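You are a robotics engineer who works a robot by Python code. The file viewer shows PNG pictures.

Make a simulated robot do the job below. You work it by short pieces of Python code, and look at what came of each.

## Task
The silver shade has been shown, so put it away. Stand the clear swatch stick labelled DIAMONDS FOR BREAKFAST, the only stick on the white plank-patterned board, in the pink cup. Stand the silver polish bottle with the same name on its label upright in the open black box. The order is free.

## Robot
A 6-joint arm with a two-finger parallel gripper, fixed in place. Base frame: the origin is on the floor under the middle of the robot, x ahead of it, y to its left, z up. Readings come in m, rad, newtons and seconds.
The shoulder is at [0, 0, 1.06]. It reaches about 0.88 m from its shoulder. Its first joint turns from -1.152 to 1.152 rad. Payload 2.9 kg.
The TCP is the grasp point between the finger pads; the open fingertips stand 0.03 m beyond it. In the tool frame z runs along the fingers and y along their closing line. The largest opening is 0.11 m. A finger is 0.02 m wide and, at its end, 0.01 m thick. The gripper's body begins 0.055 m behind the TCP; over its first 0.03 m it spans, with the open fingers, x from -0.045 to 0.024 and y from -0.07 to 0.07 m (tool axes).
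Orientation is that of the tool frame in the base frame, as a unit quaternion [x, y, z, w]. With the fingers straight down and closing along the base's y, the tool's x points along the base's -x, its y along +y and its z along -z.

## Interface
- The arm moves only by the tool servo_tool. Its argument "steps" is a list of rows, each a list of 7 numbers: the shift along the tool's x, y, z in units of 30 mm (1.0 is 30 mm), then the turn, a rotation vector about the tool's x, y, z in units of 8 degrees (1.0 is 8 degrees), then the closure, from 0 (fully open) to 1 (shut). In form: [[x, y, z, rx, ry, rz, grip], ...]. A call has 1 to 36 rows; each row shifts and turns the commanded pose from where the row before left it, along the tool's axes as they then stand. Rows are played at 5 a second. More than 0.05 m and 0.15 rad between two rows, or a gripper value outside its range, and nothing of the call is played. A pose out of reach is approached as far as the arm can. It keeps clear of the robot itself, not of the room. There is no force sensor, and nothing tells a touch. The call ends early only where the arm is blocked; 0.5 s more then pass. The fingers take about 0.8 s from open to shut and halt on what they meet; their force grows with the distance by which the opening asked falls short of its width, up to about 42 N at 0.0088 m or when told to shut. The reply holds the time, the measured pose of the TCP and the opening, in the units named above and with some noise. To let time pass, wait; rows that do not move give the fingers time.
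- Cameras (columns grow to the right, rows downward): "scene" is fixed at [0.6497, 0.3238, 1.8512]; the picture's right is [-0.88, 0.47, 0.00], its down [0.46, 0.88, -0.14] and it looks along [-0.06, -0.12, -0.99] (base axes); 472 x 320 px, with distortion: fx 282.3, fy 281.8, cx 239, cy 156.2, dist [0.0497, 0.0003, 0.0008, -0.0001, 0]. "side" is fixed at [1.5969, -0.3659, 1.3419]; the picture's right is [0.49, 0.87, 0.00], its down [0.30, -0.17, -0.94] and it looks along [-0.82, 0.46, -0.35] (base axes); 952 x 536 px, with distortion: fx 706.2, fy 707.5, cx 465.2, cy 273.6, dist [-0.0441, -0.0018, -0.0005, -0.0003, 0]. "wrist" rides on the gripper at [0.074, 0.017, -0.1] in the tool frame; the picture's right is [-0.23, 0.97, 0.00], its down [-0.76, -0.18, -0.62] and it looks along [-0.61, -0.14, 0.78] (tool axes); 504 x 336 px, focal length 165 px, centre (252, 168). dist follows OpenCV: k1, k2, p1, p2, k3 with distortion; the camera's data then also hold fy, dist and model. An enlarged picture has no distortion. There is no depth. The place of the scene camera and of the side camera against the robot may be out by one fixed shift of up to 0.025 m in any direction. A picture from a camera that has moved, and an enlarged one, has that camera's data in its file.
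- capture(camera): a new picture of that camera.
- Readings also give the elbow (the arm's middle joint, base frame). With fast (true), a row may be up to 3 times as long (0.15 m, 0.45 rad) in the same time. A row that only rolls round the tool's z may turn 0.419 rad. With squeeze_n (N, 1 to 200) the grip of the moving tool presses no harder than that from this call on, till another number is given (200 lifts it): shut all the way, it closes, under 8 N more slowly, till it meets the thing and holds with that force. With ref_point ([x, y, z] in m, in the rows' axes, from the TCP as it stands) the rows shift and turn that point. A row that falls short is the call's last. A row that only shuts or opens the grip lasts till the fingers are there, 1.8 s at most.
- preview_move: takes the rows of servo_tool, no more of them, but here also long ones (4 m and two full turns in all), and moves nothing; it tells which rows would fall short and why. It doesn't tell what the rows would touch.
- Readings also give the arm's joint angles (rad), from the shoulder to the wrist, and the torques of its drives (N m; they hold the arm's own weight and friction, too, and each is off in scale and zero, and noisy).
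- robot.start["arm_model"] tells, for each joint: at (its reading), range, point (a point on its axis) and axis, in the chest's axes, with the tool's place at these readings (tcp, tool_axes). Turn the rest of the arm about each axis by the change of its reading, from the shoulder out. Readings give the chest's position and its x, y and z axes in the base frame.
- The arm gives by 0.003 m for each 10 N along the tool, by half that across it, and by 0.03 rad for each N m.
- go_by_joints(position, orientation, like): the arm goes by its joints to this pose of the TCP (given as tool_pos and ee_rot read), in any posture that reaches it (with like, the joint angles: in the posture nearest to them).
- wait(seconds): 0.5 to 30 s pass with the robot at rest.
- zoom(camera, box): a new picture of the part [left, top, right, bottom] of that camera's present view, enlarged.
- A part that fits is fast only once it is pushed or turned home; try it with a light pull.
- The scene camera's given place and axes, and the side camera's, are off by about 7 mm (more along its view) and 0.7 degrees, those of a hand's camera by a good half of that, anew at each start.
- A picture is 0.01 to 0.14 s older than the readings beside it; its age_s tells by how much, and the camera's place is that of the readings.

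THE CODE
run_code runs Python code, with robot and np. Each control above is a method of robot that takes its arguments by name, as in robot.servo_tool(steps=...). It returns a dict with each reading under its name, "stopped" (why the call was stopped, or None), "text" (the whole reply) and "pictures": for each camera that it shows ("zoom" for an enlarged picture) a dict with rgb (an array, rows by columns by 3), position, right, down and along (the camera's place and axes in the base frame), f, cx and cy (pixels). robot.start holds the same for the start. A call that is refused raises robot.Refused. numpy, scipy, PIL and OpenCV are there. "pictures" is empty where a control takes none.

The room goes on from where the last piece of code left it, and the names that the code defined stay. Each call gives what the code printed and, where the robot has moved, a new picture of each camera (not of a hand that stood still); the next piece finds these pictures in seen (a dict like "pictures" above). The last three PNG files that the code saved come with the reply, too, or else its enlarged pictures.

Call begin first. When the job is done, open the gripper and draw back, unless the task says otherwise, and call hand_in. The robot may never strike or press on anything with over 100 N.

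Request:
begin()

```text
The code runs in /workdir/runs/start0.
time: 0.0
tool_pos: [0.4296, 0.0614, 1.1386]
ee_rot: [0.0, 1.0, 0.0, 0.0]
opening: 0.1101
joint angles: [-0.141, 0.271, 0.0, 1.607, 0.0, 1.264, 0.141]
joint torques: [-0.59, -16.2, 0.13, -5.93, 0.06, 0.09, -0.03]
elbow: [0.1262, 0.0162, 1.4056]
chest position: [-0.0013, 0.0004, 1.0599]
chest axes: [[1.0, 0.0, 0.0], [0.0, 1.0, 0.0], [0.0, 0.0, 1.0]]
at 0 s; pictures: scene, wrist, side
```

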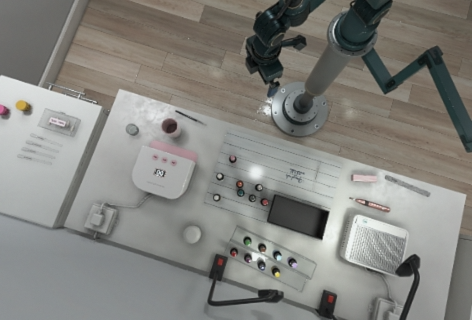

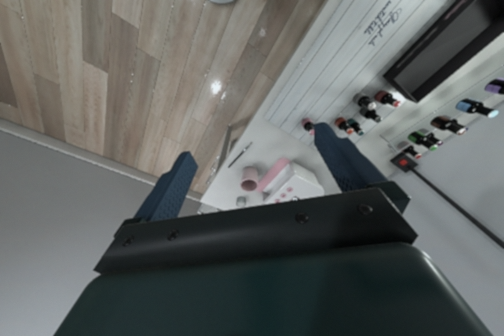

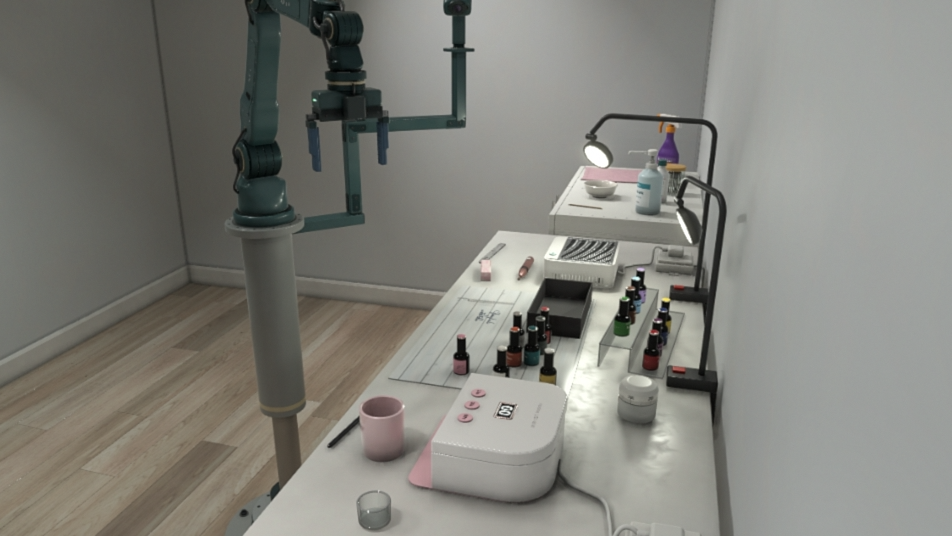

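```python
print(robot.start.keys())
print(robot.start['arm_model'])
for k,v in robot.start['pictures'].items():
    print(k,{a:b for a,b in v.items() if a!='rgb'})
from PIL import Image
def save(rgb,name): Image.fromarray(np.asarray(rgb).astype(np.uint8)).save(name)
def Z(cam,box,name):
    r=robot.zoom(camera=cam,box=box); p=r['pictures']['zoom']; save(p['rgb'],name); print(name,p['rgb'].shape); return p
z1=Z('scene',[195,120,355,250],'a.png')
z2=Z('side',[380,260,620,410],'b.png')
z3=Z('scene',[270,150,340,205],'c.png')
```

```text
dict_keys(['stopped', 'text', 'time', 'tool_pos', 'ee_rot', 'opening', 'joint angles', 'joint torques', 'elbow', 'chest position', 'chest axes', 'pictures', 'arm_model'])
{'at': [-0.14137, 0.27018, 0.0, 1.60762, 0.0, 1.26379, 0.14137], 'range': [[-1.11701, 1.11701], [-1.46608, 2.05949], [0.0, 0.0], [0.03491, 2.56563], [-1.46608, 1.46608], [-2.00713, 2.00713], [-3.00197, 3.00197]], 'point': [[0.0, 0.0, -0.119], [0.0, 0.0, 0.0], [0.0291, 0.0041, 0.1062], [0.1248, 0.0178, 0.3461], [0.3715, 0.0529, 0.2976], [0.4287, 0.061, 0.2793], [0.4287, 0.061, 0.2133]], 'axis': [[0.0, 0.0, -1.0], [-0.141, 0.99, 0.0], [0.0, 0.0, 0.0], [-0.141, 0.99, 0.0], [-0.2992, -0.0426, -0.9532], [-0.141, 0.99, 0.0], [0.0, 0.0, -1.0]], 'slides': [False, False, False, False, False, False, False], 'tcp': [0.4287, 0.061, 0.0783], 'tool_axes': [[-1.0, -0.0001, 0.0], [-0.0001, 1.0, 0.0], [0.0, 0.0, -1.0]]}
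scene {'position': array([0.6497, 0.3238, 1.8512]), 'right': array([-0.8839,  0.4676,  0.    ]), 'down': array([ 0.4633,  0.8758, -0.1352]), 'along': array([-0.0632, -0.1195, -0.9908]), 'f': 282.3, 'cx': 239.0, 'cy': 156.2, 'fy': 281.8, 'dist': array([ 0.0497,  0.0003,  0.0008, -0.0001,  0.    ]), 'model': 'radial', 'age_s': 0.041}
wrist {'position': array([0.3547, 0.078 , 1.2393]), 'right': array([ 0.2273,  0.9738, -0.0012]), 'down': array([ 0.7618, -0.177 ,  0.6232]), 'along': array([ 0.6067, -0.1426, -0.7821]), 'f': 164.7, 'cx': 252.0, 'cy': 168.0, 'age_s': 0.049}
side {'position': array([ 1.5969, -0.3659,  1.3419]), 'right': array([0.4895, 0.872 , 0.    ]), 'down': array([ 0.3011, -0.169 , -0.9385]), 'along': array([-0.8184,  0.4594, -0.3453]), 'f': 706.2, 'cx': 465.2, 'cy': 273.6, 'fy': 707.5, 'dist': array([-0.0441, -0.0018, -0.0005, -0.0003,  0.    ]), 'model': 'radial', 'age_s': 0.036}
a.png (319, 472, 3)
b.png (537, 952, 3)
c.png (319, 472, 3)
at 0 s; pictures: a.png, b.png, c.png
```

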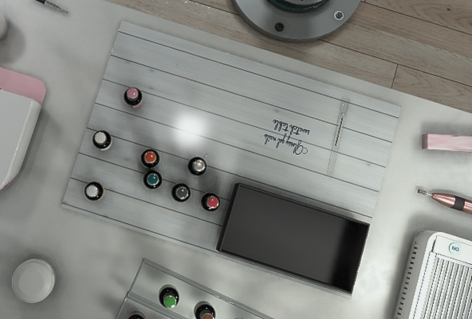

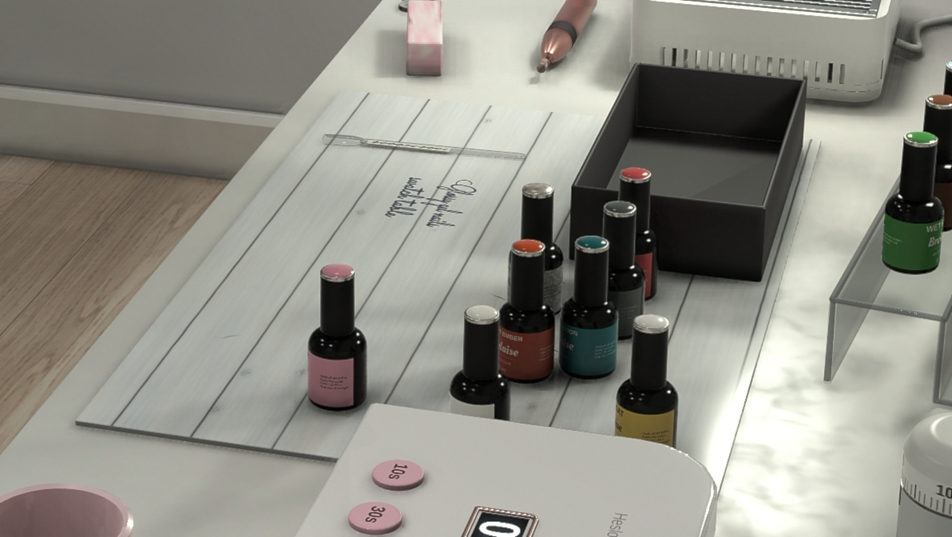

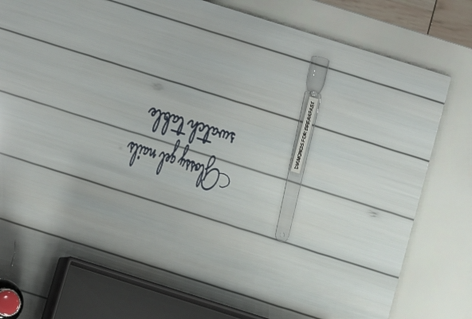

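```python
for k,v in z2.items():
    if k!='rgb': print(k,v)
z4=Z('side',[490,295,570,375],'a.png')
z5=Z('side',[450,280,530,315],'b.png')
z6=Z('scene',[210,165,280,215],'c.png')
for k,v in z6.items():
    if k!='rgb': print(k,v)
```

```text
position [ 1.5969 -0.3659  1.3419]
right [0.4895 0.872  0.    ]
down [ 0.3011 -0.169  -0.9385]
along [-0.8184  0.4594 -0.3453]
f 2521.8
cx 350.8
cy 48.4
age_s 0.036
a.png (537, 952, 3)
b.png (537, 952, 3)
c.png (319, 472, 3)
position [0.6497 0.3238 1.8512]
right [-0.8839  0.4676  0.    ]
down [ 0.4633  0.8758 -0.1352]
along [-0.0632 -0.1195 -0.9908]
f 1803.4
cx 197.6
cy -56.3
age_s 0.041
at 0 s; pictures: a.png, b.png, c.png
```

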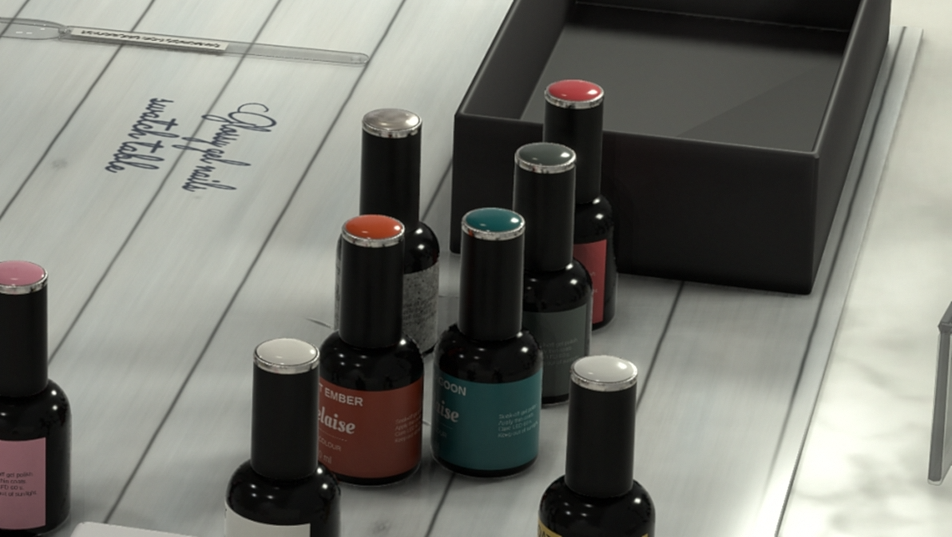

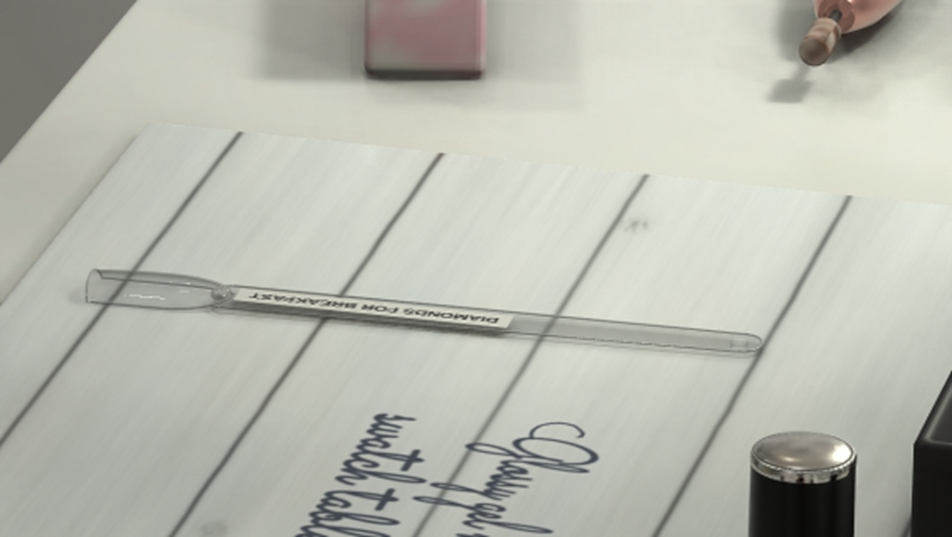

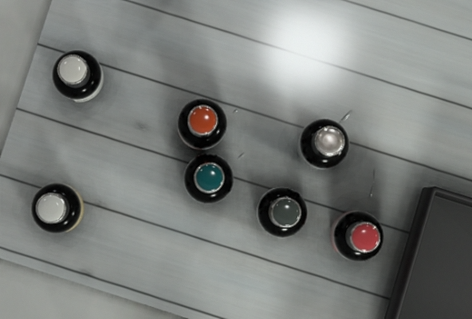

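```python
import cv2
from scipy.spatial.transform import Rotation as R
def ray(p,u,v):
    if 'dist' in p and p.get('dist') is not None:
        K=np.array([[p['f'],0,p['cx']],[0,p.get('fy',p['f']),p['cy']],[0,0,1]])
        x,y=cv2.undistortPoints(np.array([[[u,v]]],float),K,np.array(p['dist']))[0,0]
    else:
        x=(u-p['cx'])/p['f']; y=(v-p['cy'])/p['f']
    d=np.array(p['along'])+x*np.array(p['right'])+y*np.array(p['down'])
    return np.array(p['position']),d/np.linalg.norm(d)
def tri(*obs):
    A=np.zeros((3,3));b=np.zeros(3);rs=[]
    for p,u,v in obs:
        o,d=ray(p,u,v);M=np.eye(3)-np.outer(d,d);A+=M;b+=M@o;rs.append((o,M))
    X=np.linalg.solve(A,b)
    return X,[round(float(np.linalg.norm(M@(X-o))),4) for o,M in rs]
def onz(p,u,v,z):
    o,d=ray(p,u,v);return o+d*(z-o[2])/d[2]
def proj(p,X):
    d=np.array(X)-p['position'];z=d@p['along']
    return np.array([p['cx']+p['f']*(d@p['right'])/z,p['cy']+p['f']*(d@p['down'])/z])
np.set_printoptions(precision=4,suppress=True)
print('silver',tri((z4,391,122),(z6,329,138)))
print('red',tri((z4,574,91),(z6,365,236)))
print('grey',tri((z4,545,154),(z6,286,212)))
print('orange',tri((z4,373,227),(z6,203,120)))
print('teal',tri((z4,492,220),(z6,209,177)))
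print('white',tri((z4,286,352),(z6,73,69)))
print('white2',tri((z4,604,370),(z6,50,208)))
print('stick tip',tri((z5,90,287),(z3,320,57)))
print('stick end',tri((z5,762,343),(z3,282,241)))
print('board c',tri((z2,76,424),(z1,122,21)))
print('board c',tri((z2,340,92),(z1,404,107)))
print('box', tri((z2,572,186),(z1,236,183)), tri((z2,767,208),(z1,218,251)), tri((z2,637,64),(z1,370,224)), tri((z2,806,80),(z1,352,294)))
z7=Z('side',[320,370,450,480],'a.png')
z8=Z('scene',[120,95,220,160],'b.png')
z9=Z('side',[580,255,700,385],'c.png')
```

```text
silver (array([0.567 , 0.3304, 0.8053]), [0.0033, 0.0033])
red (array([0.5751, 0.3887, 0.8058]), [0.0038, 0.0038])
grey (array([0.6085, 0.3554, 0.806 ]), [0.004, 0.004])
orange (array([0.626 , 0.2867, 0.8059]), [0.004, 0.004])
teal (array([0.6382, 0.3172, 0.8061]), [0.004, 0.004])
white (array([0.679 , 0.2255, 0.8058]), [0.0038, 0.0038])
white2 (array([0.7271, 0.2903, 0.806 ]), [0.0038, 0.0038])
stick tip (array([0.3006, 0.3474, 0.7355]), [0.0048, 0.0048])
stick end (array([0.3862, 0.444 , 0.7358]), [0.0048, 0.0048])
board c (array([0.5614, 0.064 , 0.7319]), [0.0049, 0.0049])
board c (array([0.2221, 0.4038, 0.7302]), [0.0056, 0.0056])
box (array([0.5283, 0.3812, 0.7822]), [0.0047, 0.0047]) (array([0.6019, 0.4589, 0.7807]), [0.0032, 0.0032]) (array([0.3784, 0.5313, 0.7787]), [0.0038, 0.0038]) (array([0.454 , 0.6071, 0.7791]), [0.0044, 0.0044])
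a.png (537, 952, 3)
b.png (319, 472, 3)
c.png (537, 952, 3)
at 0 s; pictures: a.png, b.png, c.png
```

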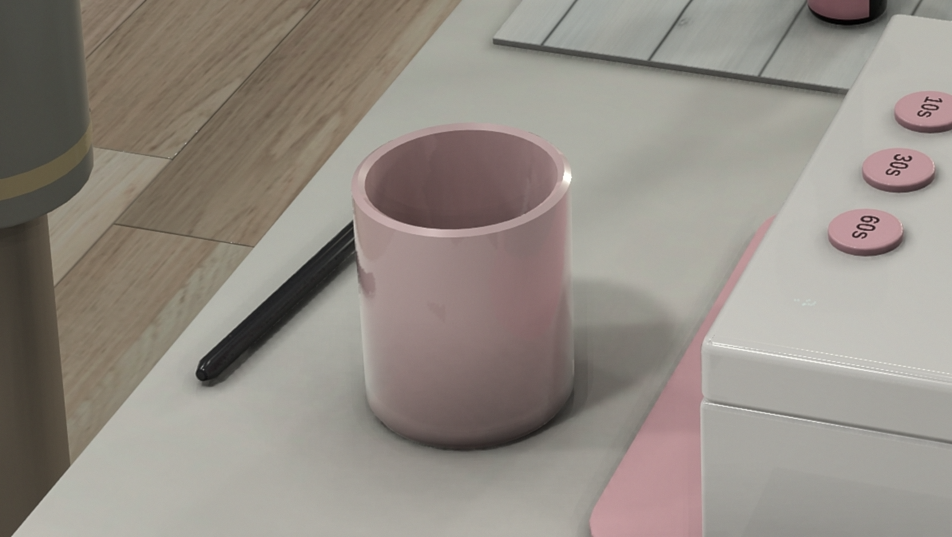

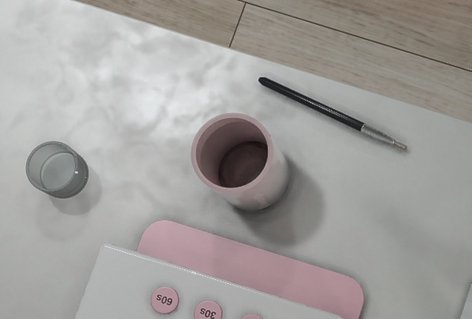

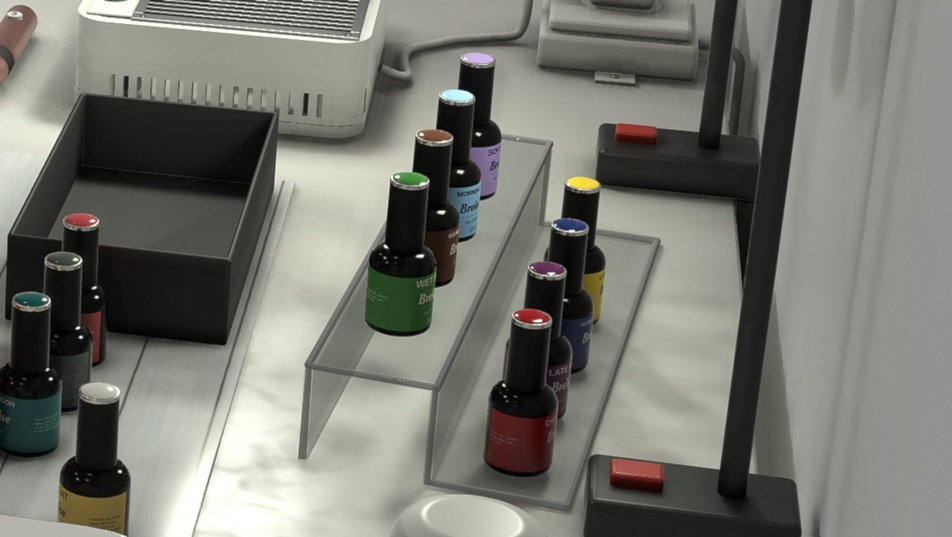

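```python
print('cup rim',tri((z7,462,179),(z8,232,153)))
for uv in [(353,180),(572,178)]: print(onz(z7,*uv,0.80))
print('cup base',onz(z7,470,395,0.73))
state={'pos':np.array(robot.start['tool_pos']),'rot':R.from_quat(robot.start['ee_rot']),'grip':0.0}
last=None
def upd(r,verbose=True):
    global last
    last=r
    state['pos']=np.array(r['tool_pos']);state['rot']=R.from_quat(r['ee_rot'])
    if verbose: print('t',r['time'],'pos',np.array(r['tool_pos']),'q',np.array(r['ee_rot']),'open',r['opening'],'stopped',r['stopped'],'\n  J',r['joint angles'],'T',r['joint torques'])
    return r
def rows_to(pos,rot,grip,step=0.03,astep=0.12,p0=None,r0=None):
    p0=state['pos'] if p0 is None else p0; r0=state['rot'] if r0 is None else r0
    pos=np.array(pos,float)
    rv=(r0.inv()*rot).as_rotvec()
    n=int(max(1,np.ceil(np.linalg.norm(pos-p0)/step),np.ceil(np.linalg.norm(rv)/astep)))
    rows=[]
    for i in range(n):
        ri=r0*R.from_rotvec(rv*i/n)
        d=ri.inv().apply((pos-p0)/n)
        rows.append(list(d/0.03)+list(rv/n/np.radians(8))+[grip])
    return [[float(x) for x in r] for r in rows]
def move(pos,rot=None,grip=None,step=0.03,astep=0.12,verbose=True,**kw):
    rot=state['rot'] if rot is None else rot
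    grip=state['grip'] if grip is None else grip
    state['grip']=grip
    rows=rows_to(pos,rot,grip,step,astep)
    for i in range(0,len(rows),36):
        r=robot.servo_tool(steps=rows[i:i+36],**kw)
        upd(r,verbose)
        if r['stopped']: print('STOPPED',r['text']);break
    return r
def prev(pos,rot,p0=None,r0=None):
    rows=rows_to(pos,rot,state['grip'],0.1,0.3)
    return robot.preview_move(steps=rows)['text']
def down(az,pitch=0):
    # az: azimuth (deg) of tool -x ; pitch>0 tips fingers toward az
    return R.from_euler('z',az,degrees=True)*R.from_euler('y',-pitch,degrees=True)*R.from_quat([0,1,0,0])
print(down(45).as_matrix())
print(prev([0.46,0.24,0.95],down(45)))
```

```text
cup rim (array([ 0.7597, -0.0303,  0.8059]), [0.004, 0.004])
[ 0.7314 -0.0585  0.8   ]
[ 0.7629 -0.0001  0.8   ]
cup base [ 0.7564 -0.0339  0.73  ]
[[-0.7071 -0.7071  0.    ]
 [-0.7071  0.7071  0.    ]
 [-0.      0.     -1.    ]]
every row is in reach
at 0 s; pictures: scene, wrist, side
```

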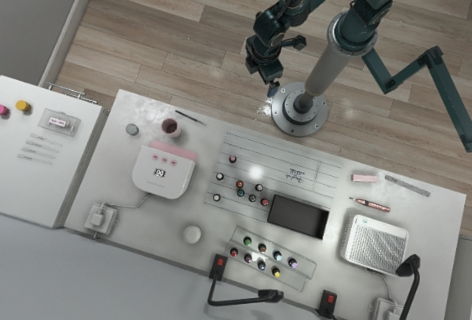

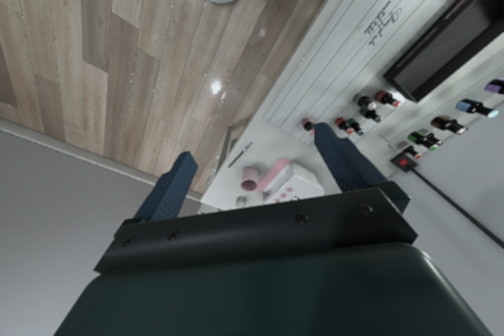

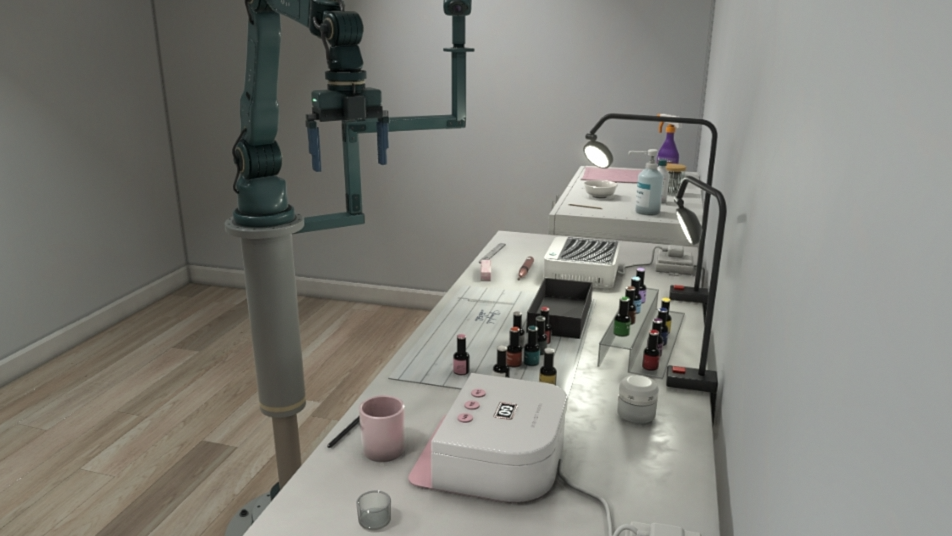

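```python
r=move([0.46,0.24,0.92],down(45))
print(r['pictures'].keys())
for k,v in r['pictures']['wrist'].items():
    if k!='rgb': print(k,v)
```

```text
t 2.5 pos [0.4596 0.24   0.919 ] q [-0.384  0.923 -0.001 -0.002] open 0.1101 stopped None 
  J [-0.482, 0.742, 0.0, 1.576, 0.002, 0.829, -0.309] T [-0.59, -22.82, -0.01, -4.65, 0.02, 0.07, 0.0]
dict_keys([])
Traceback (most recent call last):
  File "code5", line 3, in <module>
    for k,v in r['pictures']['wrist'].items():
               ~~~~~~~~~~~~~^^^^^^^^^
KeyError: 'wrist'
at 3 s; pictures: scene, wrist, side
```

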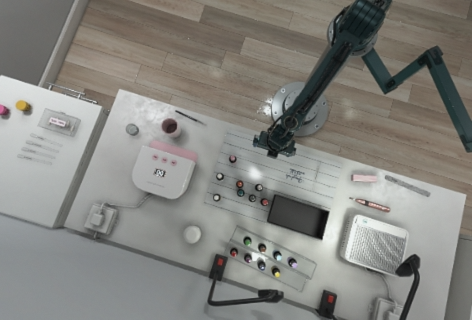

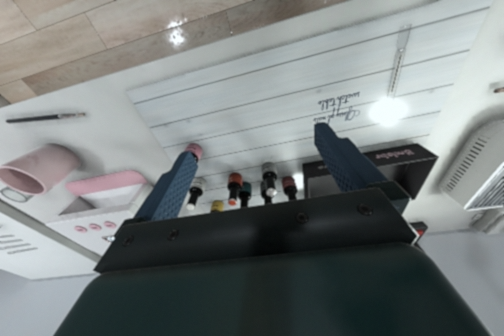

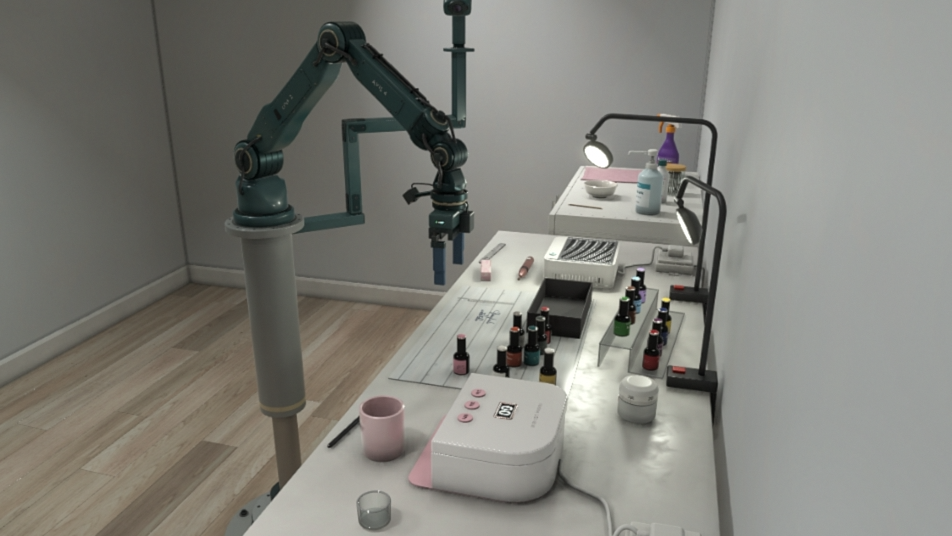

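```python
wA=Z('wrist',[220,150,310,210],'a.png')
wA2=Z('wrist',[335,15,470,105],'b.png')
sA=Z('side',[400,200,500,300],'c.png')
poseA=(state['pos'].copy(),state['rot'])
for k,v in wA.items():
    if k!='rgb': print(k,v)
```

```text
a.png (336, 504, 3)
b.png (336, 504, 3)
c.png (537, 952, 3)
position [0.3952 0.1986 1.0203]
right [-0.5317  0.8469  0.0003]
down [0.6651 0.4173 0.6192]
along [ 0.5242  0.3294 -0.7852]
f 922.2
cx 179.2
cy 100.8
age_s 0.024
at 3 s; pictures: a.png, b.png, c.png
```

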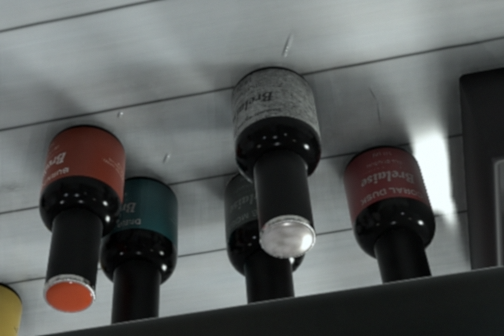

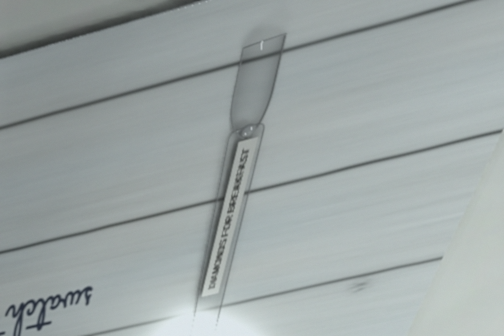

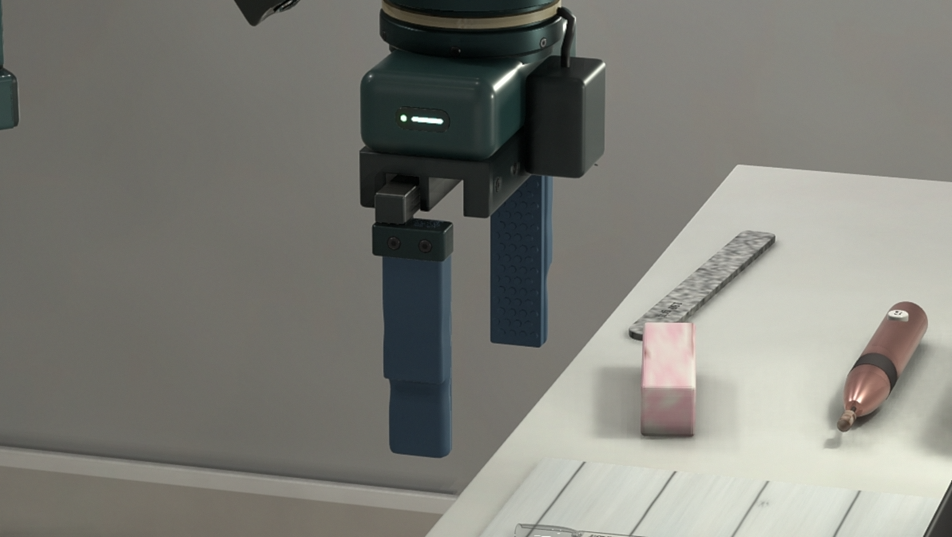

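```python
def T(pose,p): return pose[0]+pose[1].apply(p)
for p in [(0.01,-0.065,0.03),(-0.01,-0.065,0.03),(0.01,0.055,0.03),(-0.01,0.055,0.03)]:
    print(p,proj(sA,T(poseA,p)))
print(sA['f'])
print('silver wrist+side',tri((wA,287,238),(z4,391,122)),'wrist+scene',tri((wA,287,238),(z6,329,138)))
print('orange',tri((wA,70,295),(z4,373,227)),tri((wA,70,295),(z6,203,120)))
print('tip',tri((wA2,265,38),(z5,90,287)),tri((wA2,265,38),(z3,320,57)))
print('pink',onz(z1,133,96,0.806))
print(prev([0.55,0.30,0.88],down(70,40)))
```

```text
(0.01, -0.065, 0.03) [396.6923 397.2328]
(-0.01, -0.065, 0.03) [452.1107 402.8576]
(0.01, 0.055, 0.03) [494.8568 290.3498]
(-0.01, 0.055, 0.03) [546.3646 295.165 ]
3792.3
silver wrist+side (array([0.5608, 0.3381, 0.8082]), [0.0089, 0.0089]) wrist+scene (array([0.5654, 0.3384, 0.8149]), [0.0068, 0.0068])
orange (array([0.6224, 0.2918, 0.8093]), [0.0083, 0.0083]) (array([0.6266, 0.2944, 0.8138]), [0.0046, 0.0046])
tip (array([0.2717, 0.3629, 0.725 ]), [0.0049, 0.0049]) (array([0.2988, 0.3488, 0.7591]), [0.0115, 0.0115])
pink [0.6086 0.1962 0.806 ]
every row is in reach
at 3 s; pictures: scene, wrist, side
```

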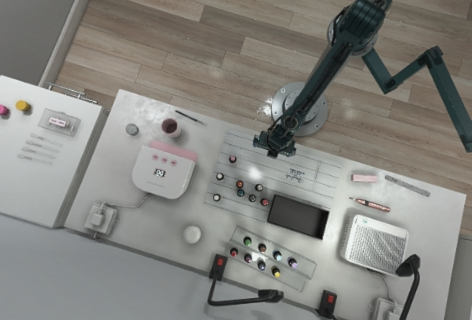

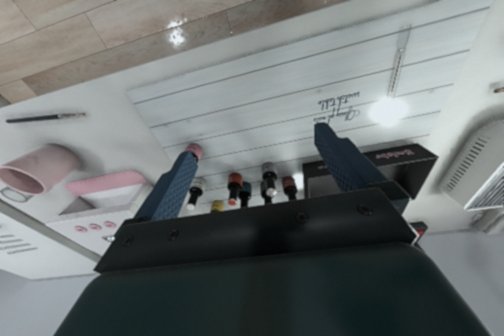

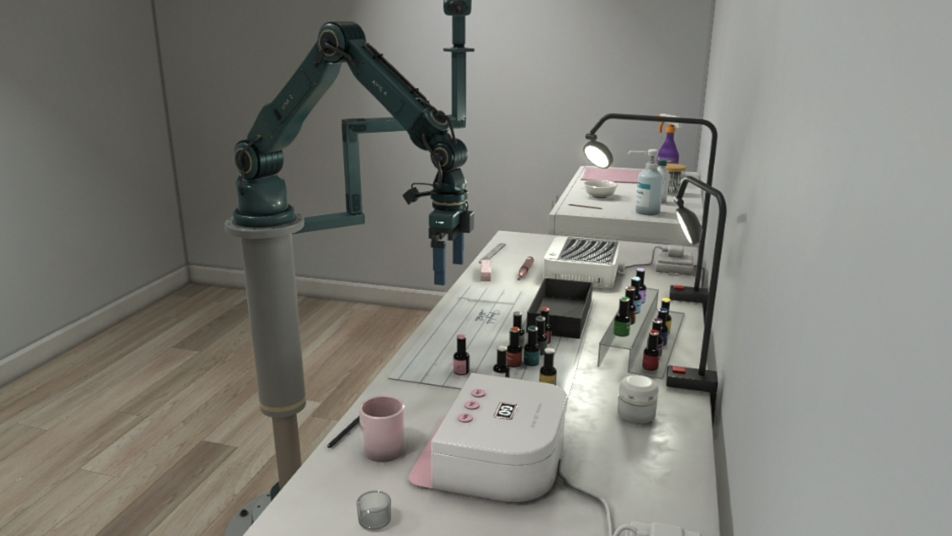

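```python
r=move([0.55,0.31,0.89],down(70,35))
robot.wait(seconds=0.5)
poseB=(state['pos'].copy(),state['rot'])
def cap(cam):
    r=robot.capture(camera=cam); return r['pictures'][cam]
wB0=cap('wrist')
def Zat(cam,X,w,name,rot=False):
    p=cap(cam); u,v=proj(p,X); H,W=p['rgb'].shape[:2]; h=w*H/W
    l=min(max(u-w/2,0),W-w); t=min(max(v-h/2,0),H-h)
    q=Z(cam,[int(l),int(t),int(l+w),int(t+h)],name)
    if rot: save(q['rgb'][::-1,::-1],name)
    q['pose']=(state['pos'].copy(),state['rot'])
    return q
wB=Zat('wrist',[0.565,0.335,0.79],84,'a.png',True)
wB2=Zat('wrist',[0.58,0.335,0.79],220,'b.png')
sB=Zat('side',state['pos'],180,'c.png')
```

```text
t 4.4 pos [0.5491 0.3089 0.893 ] q [-0.548  0.78   0.171  0.25 ] open 0.1101 stopped None 
  J [-0.323, 0.93, 0.0, 1.445, -0.492, 0.311, -0.639] T [-0.07, -24.9, 0.04, -4.74, -0.4, -0.29, -0.05]
a.png (336, 504, 3)
b.png (336, 504, 3)
c.png (537, 952, 3)
at 5 s; pictures: scene, wrist, side, a.png, b.png, c.png
```

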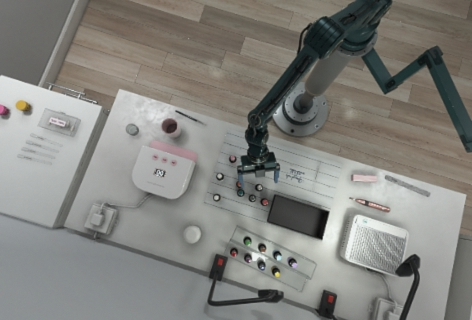

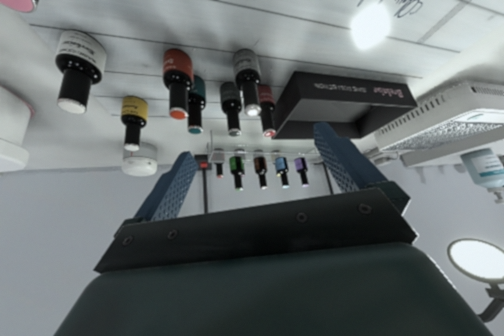

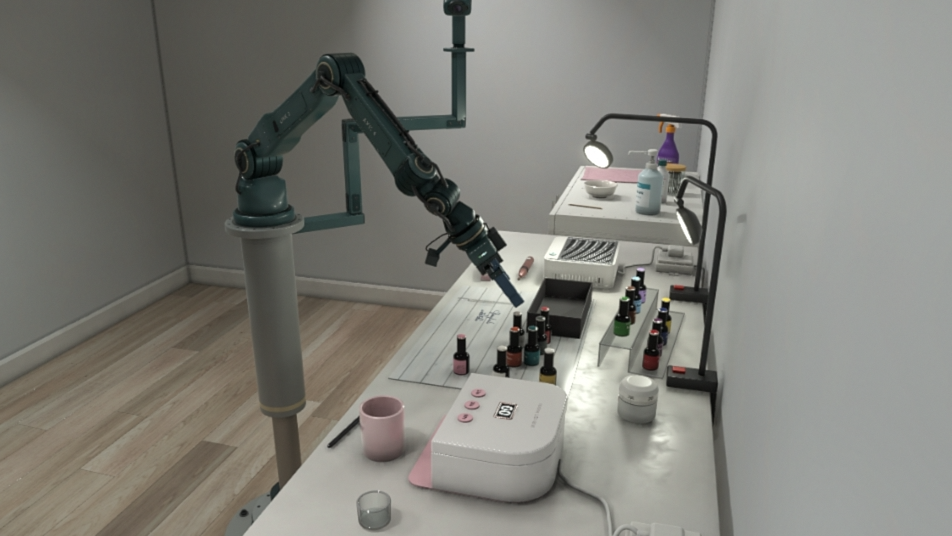

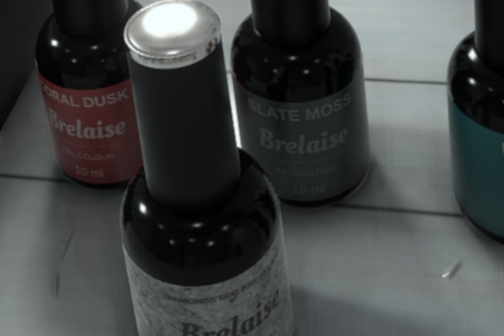

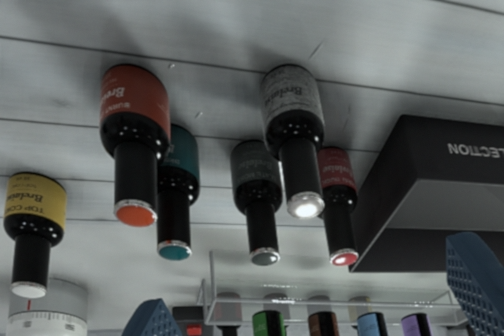

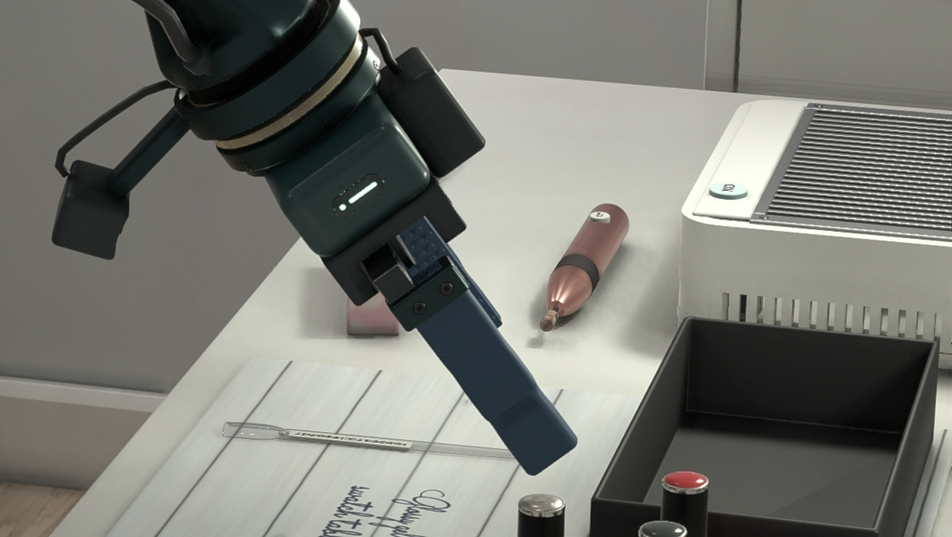

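```python
q=Z('wrist',[220,48,274,84],'a.png')
im=Image.fromarray(q['rgb'][::-1,::-1].copy()).resize((1008,672),Image.LANCZOS); im.save('a.png')
wB3=Z('wrist',[260,55,440,175],'b.png')
cB=Zat('scene',state['pos'],80,'c.png')
print('silver',tri((wA,287,238),(wB2,305,206)))
print('orange',tri((wA,70,295),(wB2,135,213)))
for p in [(0.01,-0.065,0.03),(-0.01,-0.065,0.03),(0.01,0.055,0.03),(-0.01,0.055,0.03)]:
    print(p,proj(sB,T(poseB,p)),proj(cB,T(poseB,p)),proj(wB0,T(poseB,p)))
```

```text
a.png (336, 504, 3)
b.png (336, 504, 3)
c.png (319, 472, 3)
silver (array([0.555 , 0.3384, 0.8226]), [0.0002, 0.0002])
orange (array([0.6206, 0.2968, 0.8176]), [0.0002, 0.0002])
(0.01, -0.065, 0.03) [543.4975 416.4993] [126.0402 198.1881] [181.2761 150.9968]
(-0.01, -0.065, 0.03) [591.0009 382.1123] [130.4938 225.194 ] [190.9406 167.2421]
(0.01, 0.055, 0.03) [468.5634 298.8719] [326.5832 170.2131] [312.0135 123.0252]
(-0.01, 0.055, 0.03) [512.1653 267.1333] [333.8271 196.742 ] [312.2217 143.3892]
at 5 s; pictures: a.png, b.png, c.png
```

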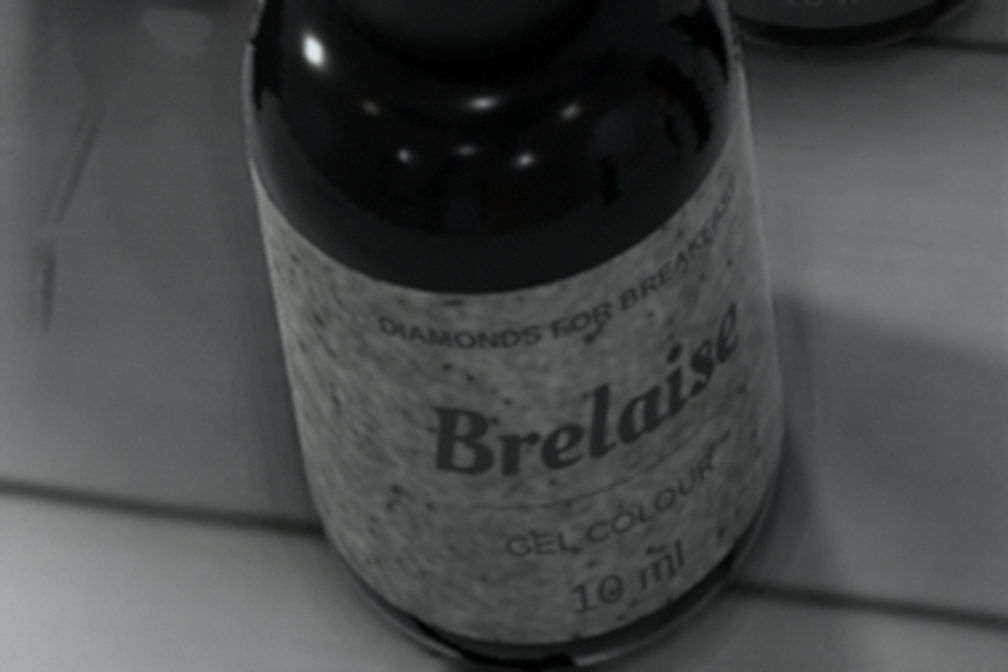

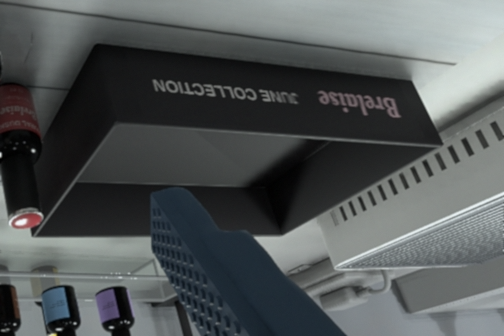

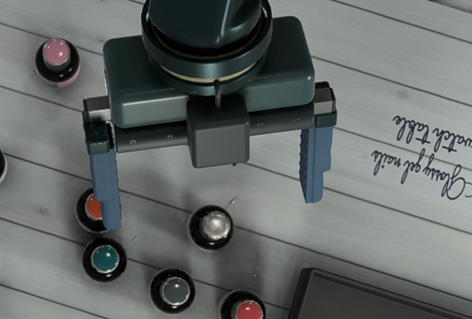

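```python
r=move([0.558,0.338,0.895],down(45))
r=upd(robot.wait(seconds=0.5))
wB2['pose']=poseB; wB3['pose']=poseB; wA['pose']=poseA; wA2['pose']=poseA; sA['pose']=poseA
poseC=(state['pos'].copy(),state['rot'])
wC=Zat('wrist',[0.58,0.335,0.80],170,'a.png')
sC=Zat('side',state['pos']+[0,0,-0.06],160,'b.png')
wC2=Zat('wrist',[0.46,0.32,0.75],300,'c.png')
```

```text
t 6.6 pos [0.5589 0.3391 0.8918] q [-0.38   0.925  0.003  0.   ] open 0.1101 stopped None 
  J [-0.543, 1.171, 0.0, 0.757, -0.016, 1.213, -0.222] T [-0.94, -28.56, 0.24, -5.7, 0.13, 0.1, -0.14]
t 7.1 pos [0.559  0.3389 0.8916] q [-0.38   0.925  0.003  0.   ] open 0.1101 stopped None 
  J [-0.543, 1.169, 0.0, 0.761, -0.014, 1.21, -0.223] T [-0.82, -28.53, 0.2, -5.76, 0.03, 0.02, -0.09]
a.png (336, 504, 3)
b.png (537, 952, 3)
c.png (336, 504, 3)
at 7 s; pictures: scene, wrist, side, a.png, b.png, c.png
```

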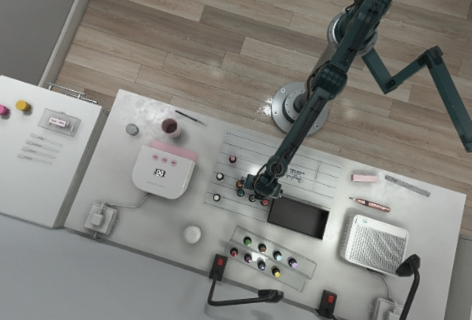

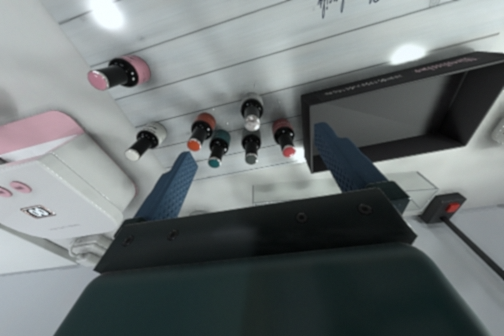

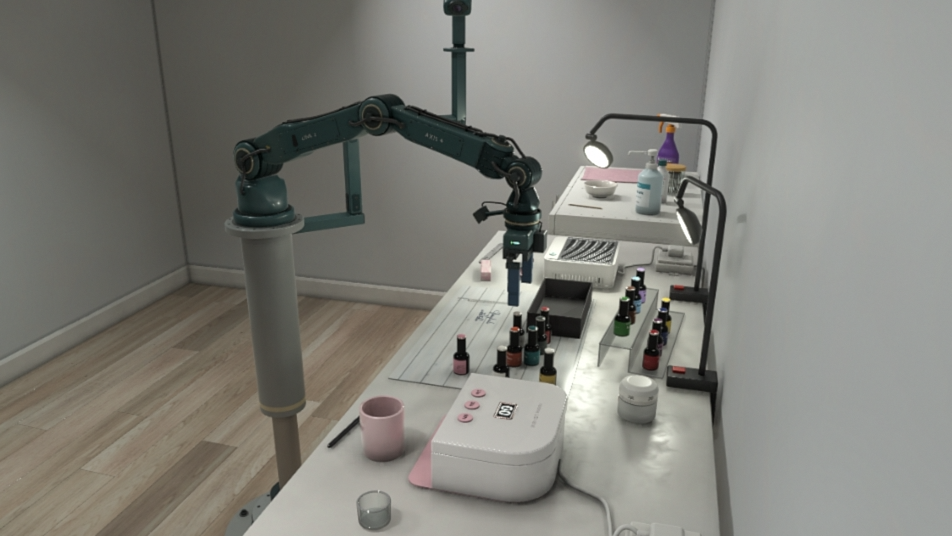

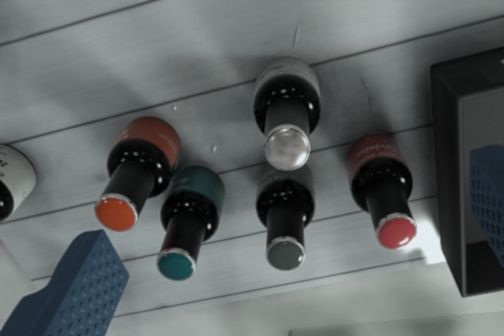

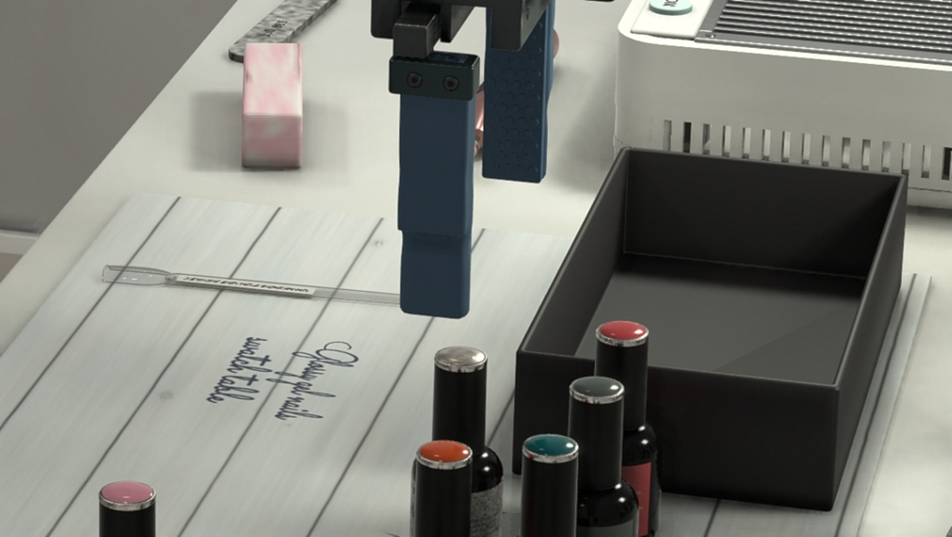

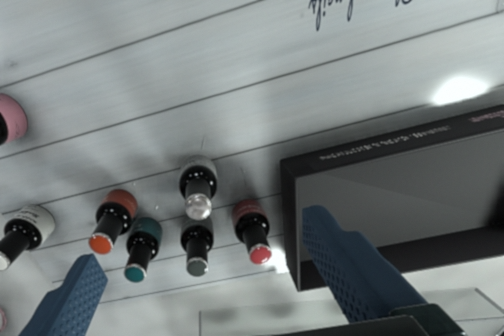

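```python
r=move([0.33,0.39,0.89],down(48))
r=move([0.33,0.39,0.83],down(48))
r=upd(robot.wait(seconds=0.5))
poseD=(state['pos'].copy(),state['rot'])
wD=Zat('wrist',[0.335,0.40,0.75],220,'a.png')
sD=Zat('side',state['pos']+[0,0,-0.05],160,'b.png')
wD2=Zat('wrist',[0.335,0.40,0.75],504,'c.png')
```

```text
t 9.2 pos [0.33   0.3901 0.8911] q [-0.409  0.912 -0.002 -0.001] open 0.1101 stopped None 
  J [-0.869, 0.775, 0.0, 1.623, 0.002, 0.749, 0.026] T [-0.82, -21.84, 0.35, -4.8, 0.08, 0.15, -0.13]
t 10.2 pos [0.3308 0.3892 0.8324] q [-0.406  0.914  0.002  0.001] open 0.1101 stopped None 
  J [-0.864, 0.887, 0.0, 1.628, -0.002, 0.623, 0.031] T [-0.54, -22.98, -0.25, -3.86, 0.01, 0.03, -0.06]
t 10.7 pos [0.3308 0.3891 0.8324] q [-0.406  0.914  0.002  0.001] open 0.1101 stopped None 
  J [-0.864, 0.887, 0.0, 1.63, -0.002, 0.623, 0.031] T [-0.85, -22.51, 0.14, -4.29, 0.1, 0.07, -0.05]
a.png (336, 504, 3)
b.png (537, 952, 3)
c.png (336, 504, 3)
at 11 s; pictures: scene, wrist, side, a.png, b.png, c.png
```

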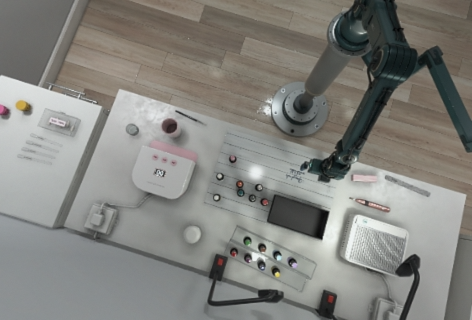

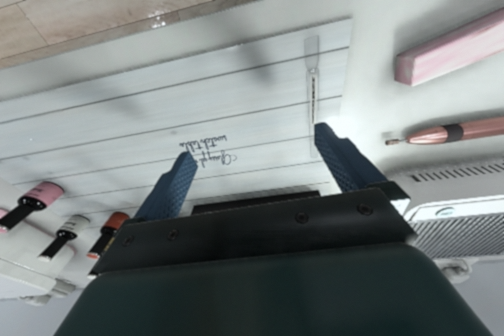

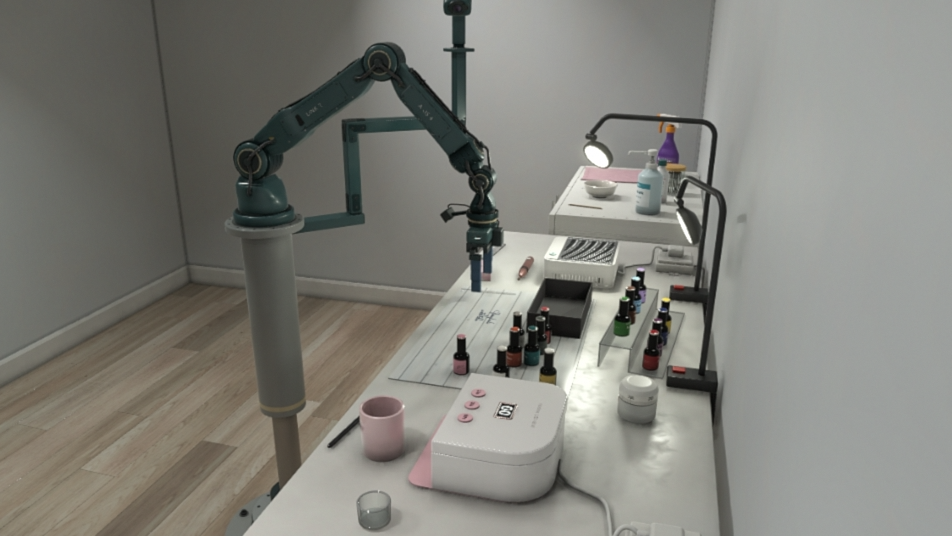

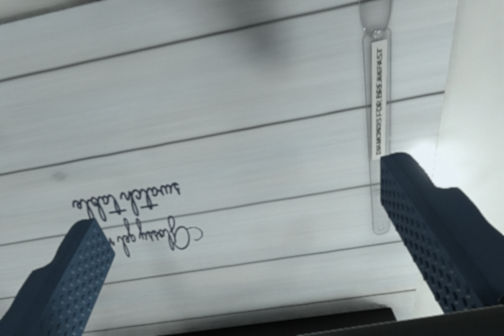

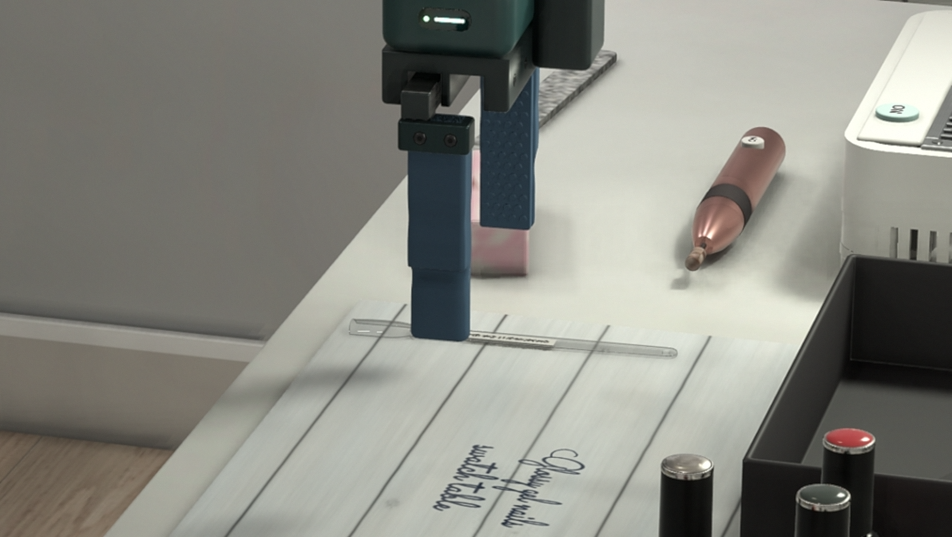

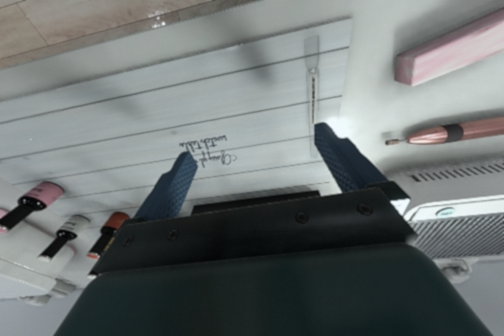

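```python
r=move([0.36,0.36,0.87],down(10))
r=upd(robot.wait(seconds=0.5))
poseE=(state['pos'].copy(),state['rot'])
wE=Zat('wrist',[0.30,0.43,0.75],200,'a.png')
cE=Z('scene',[290,140,370,205],'b.png')
sE=Z('side',[450,270,550,330],'c.png')
```

```text
t 12.5 pos [0.3588 0.3589 0.8682] q [-0.087  0.996  0.001 -0.002] open 0.1101 stopped None 
  J [-0.784, 0.813, 0.0, 1.639, -0.003, 0.691, 0.614] T [-1.29, -22.07, -0.2, -4.63, 0.16, 0.06, -0.16]
t 13.0 pos [0.3587 0.3591 0.868 ] q [-0.087  0.996  0.001 -0.002] open 0.1101 stopped None 
  J [-0.784, 0.813, 0.0, 1.639, -0.003, 0.691, 0.613] T [-0.87, -22.34, -0.07, -4.19, 0.04, 0.07, -0.09]
a.png (336, 504, 3)
b.png (319, 472, 3)
c.png (537, 952, 3)
at 13 s; pictures: scene, wrist, side, a.png, b.png, c.png
```

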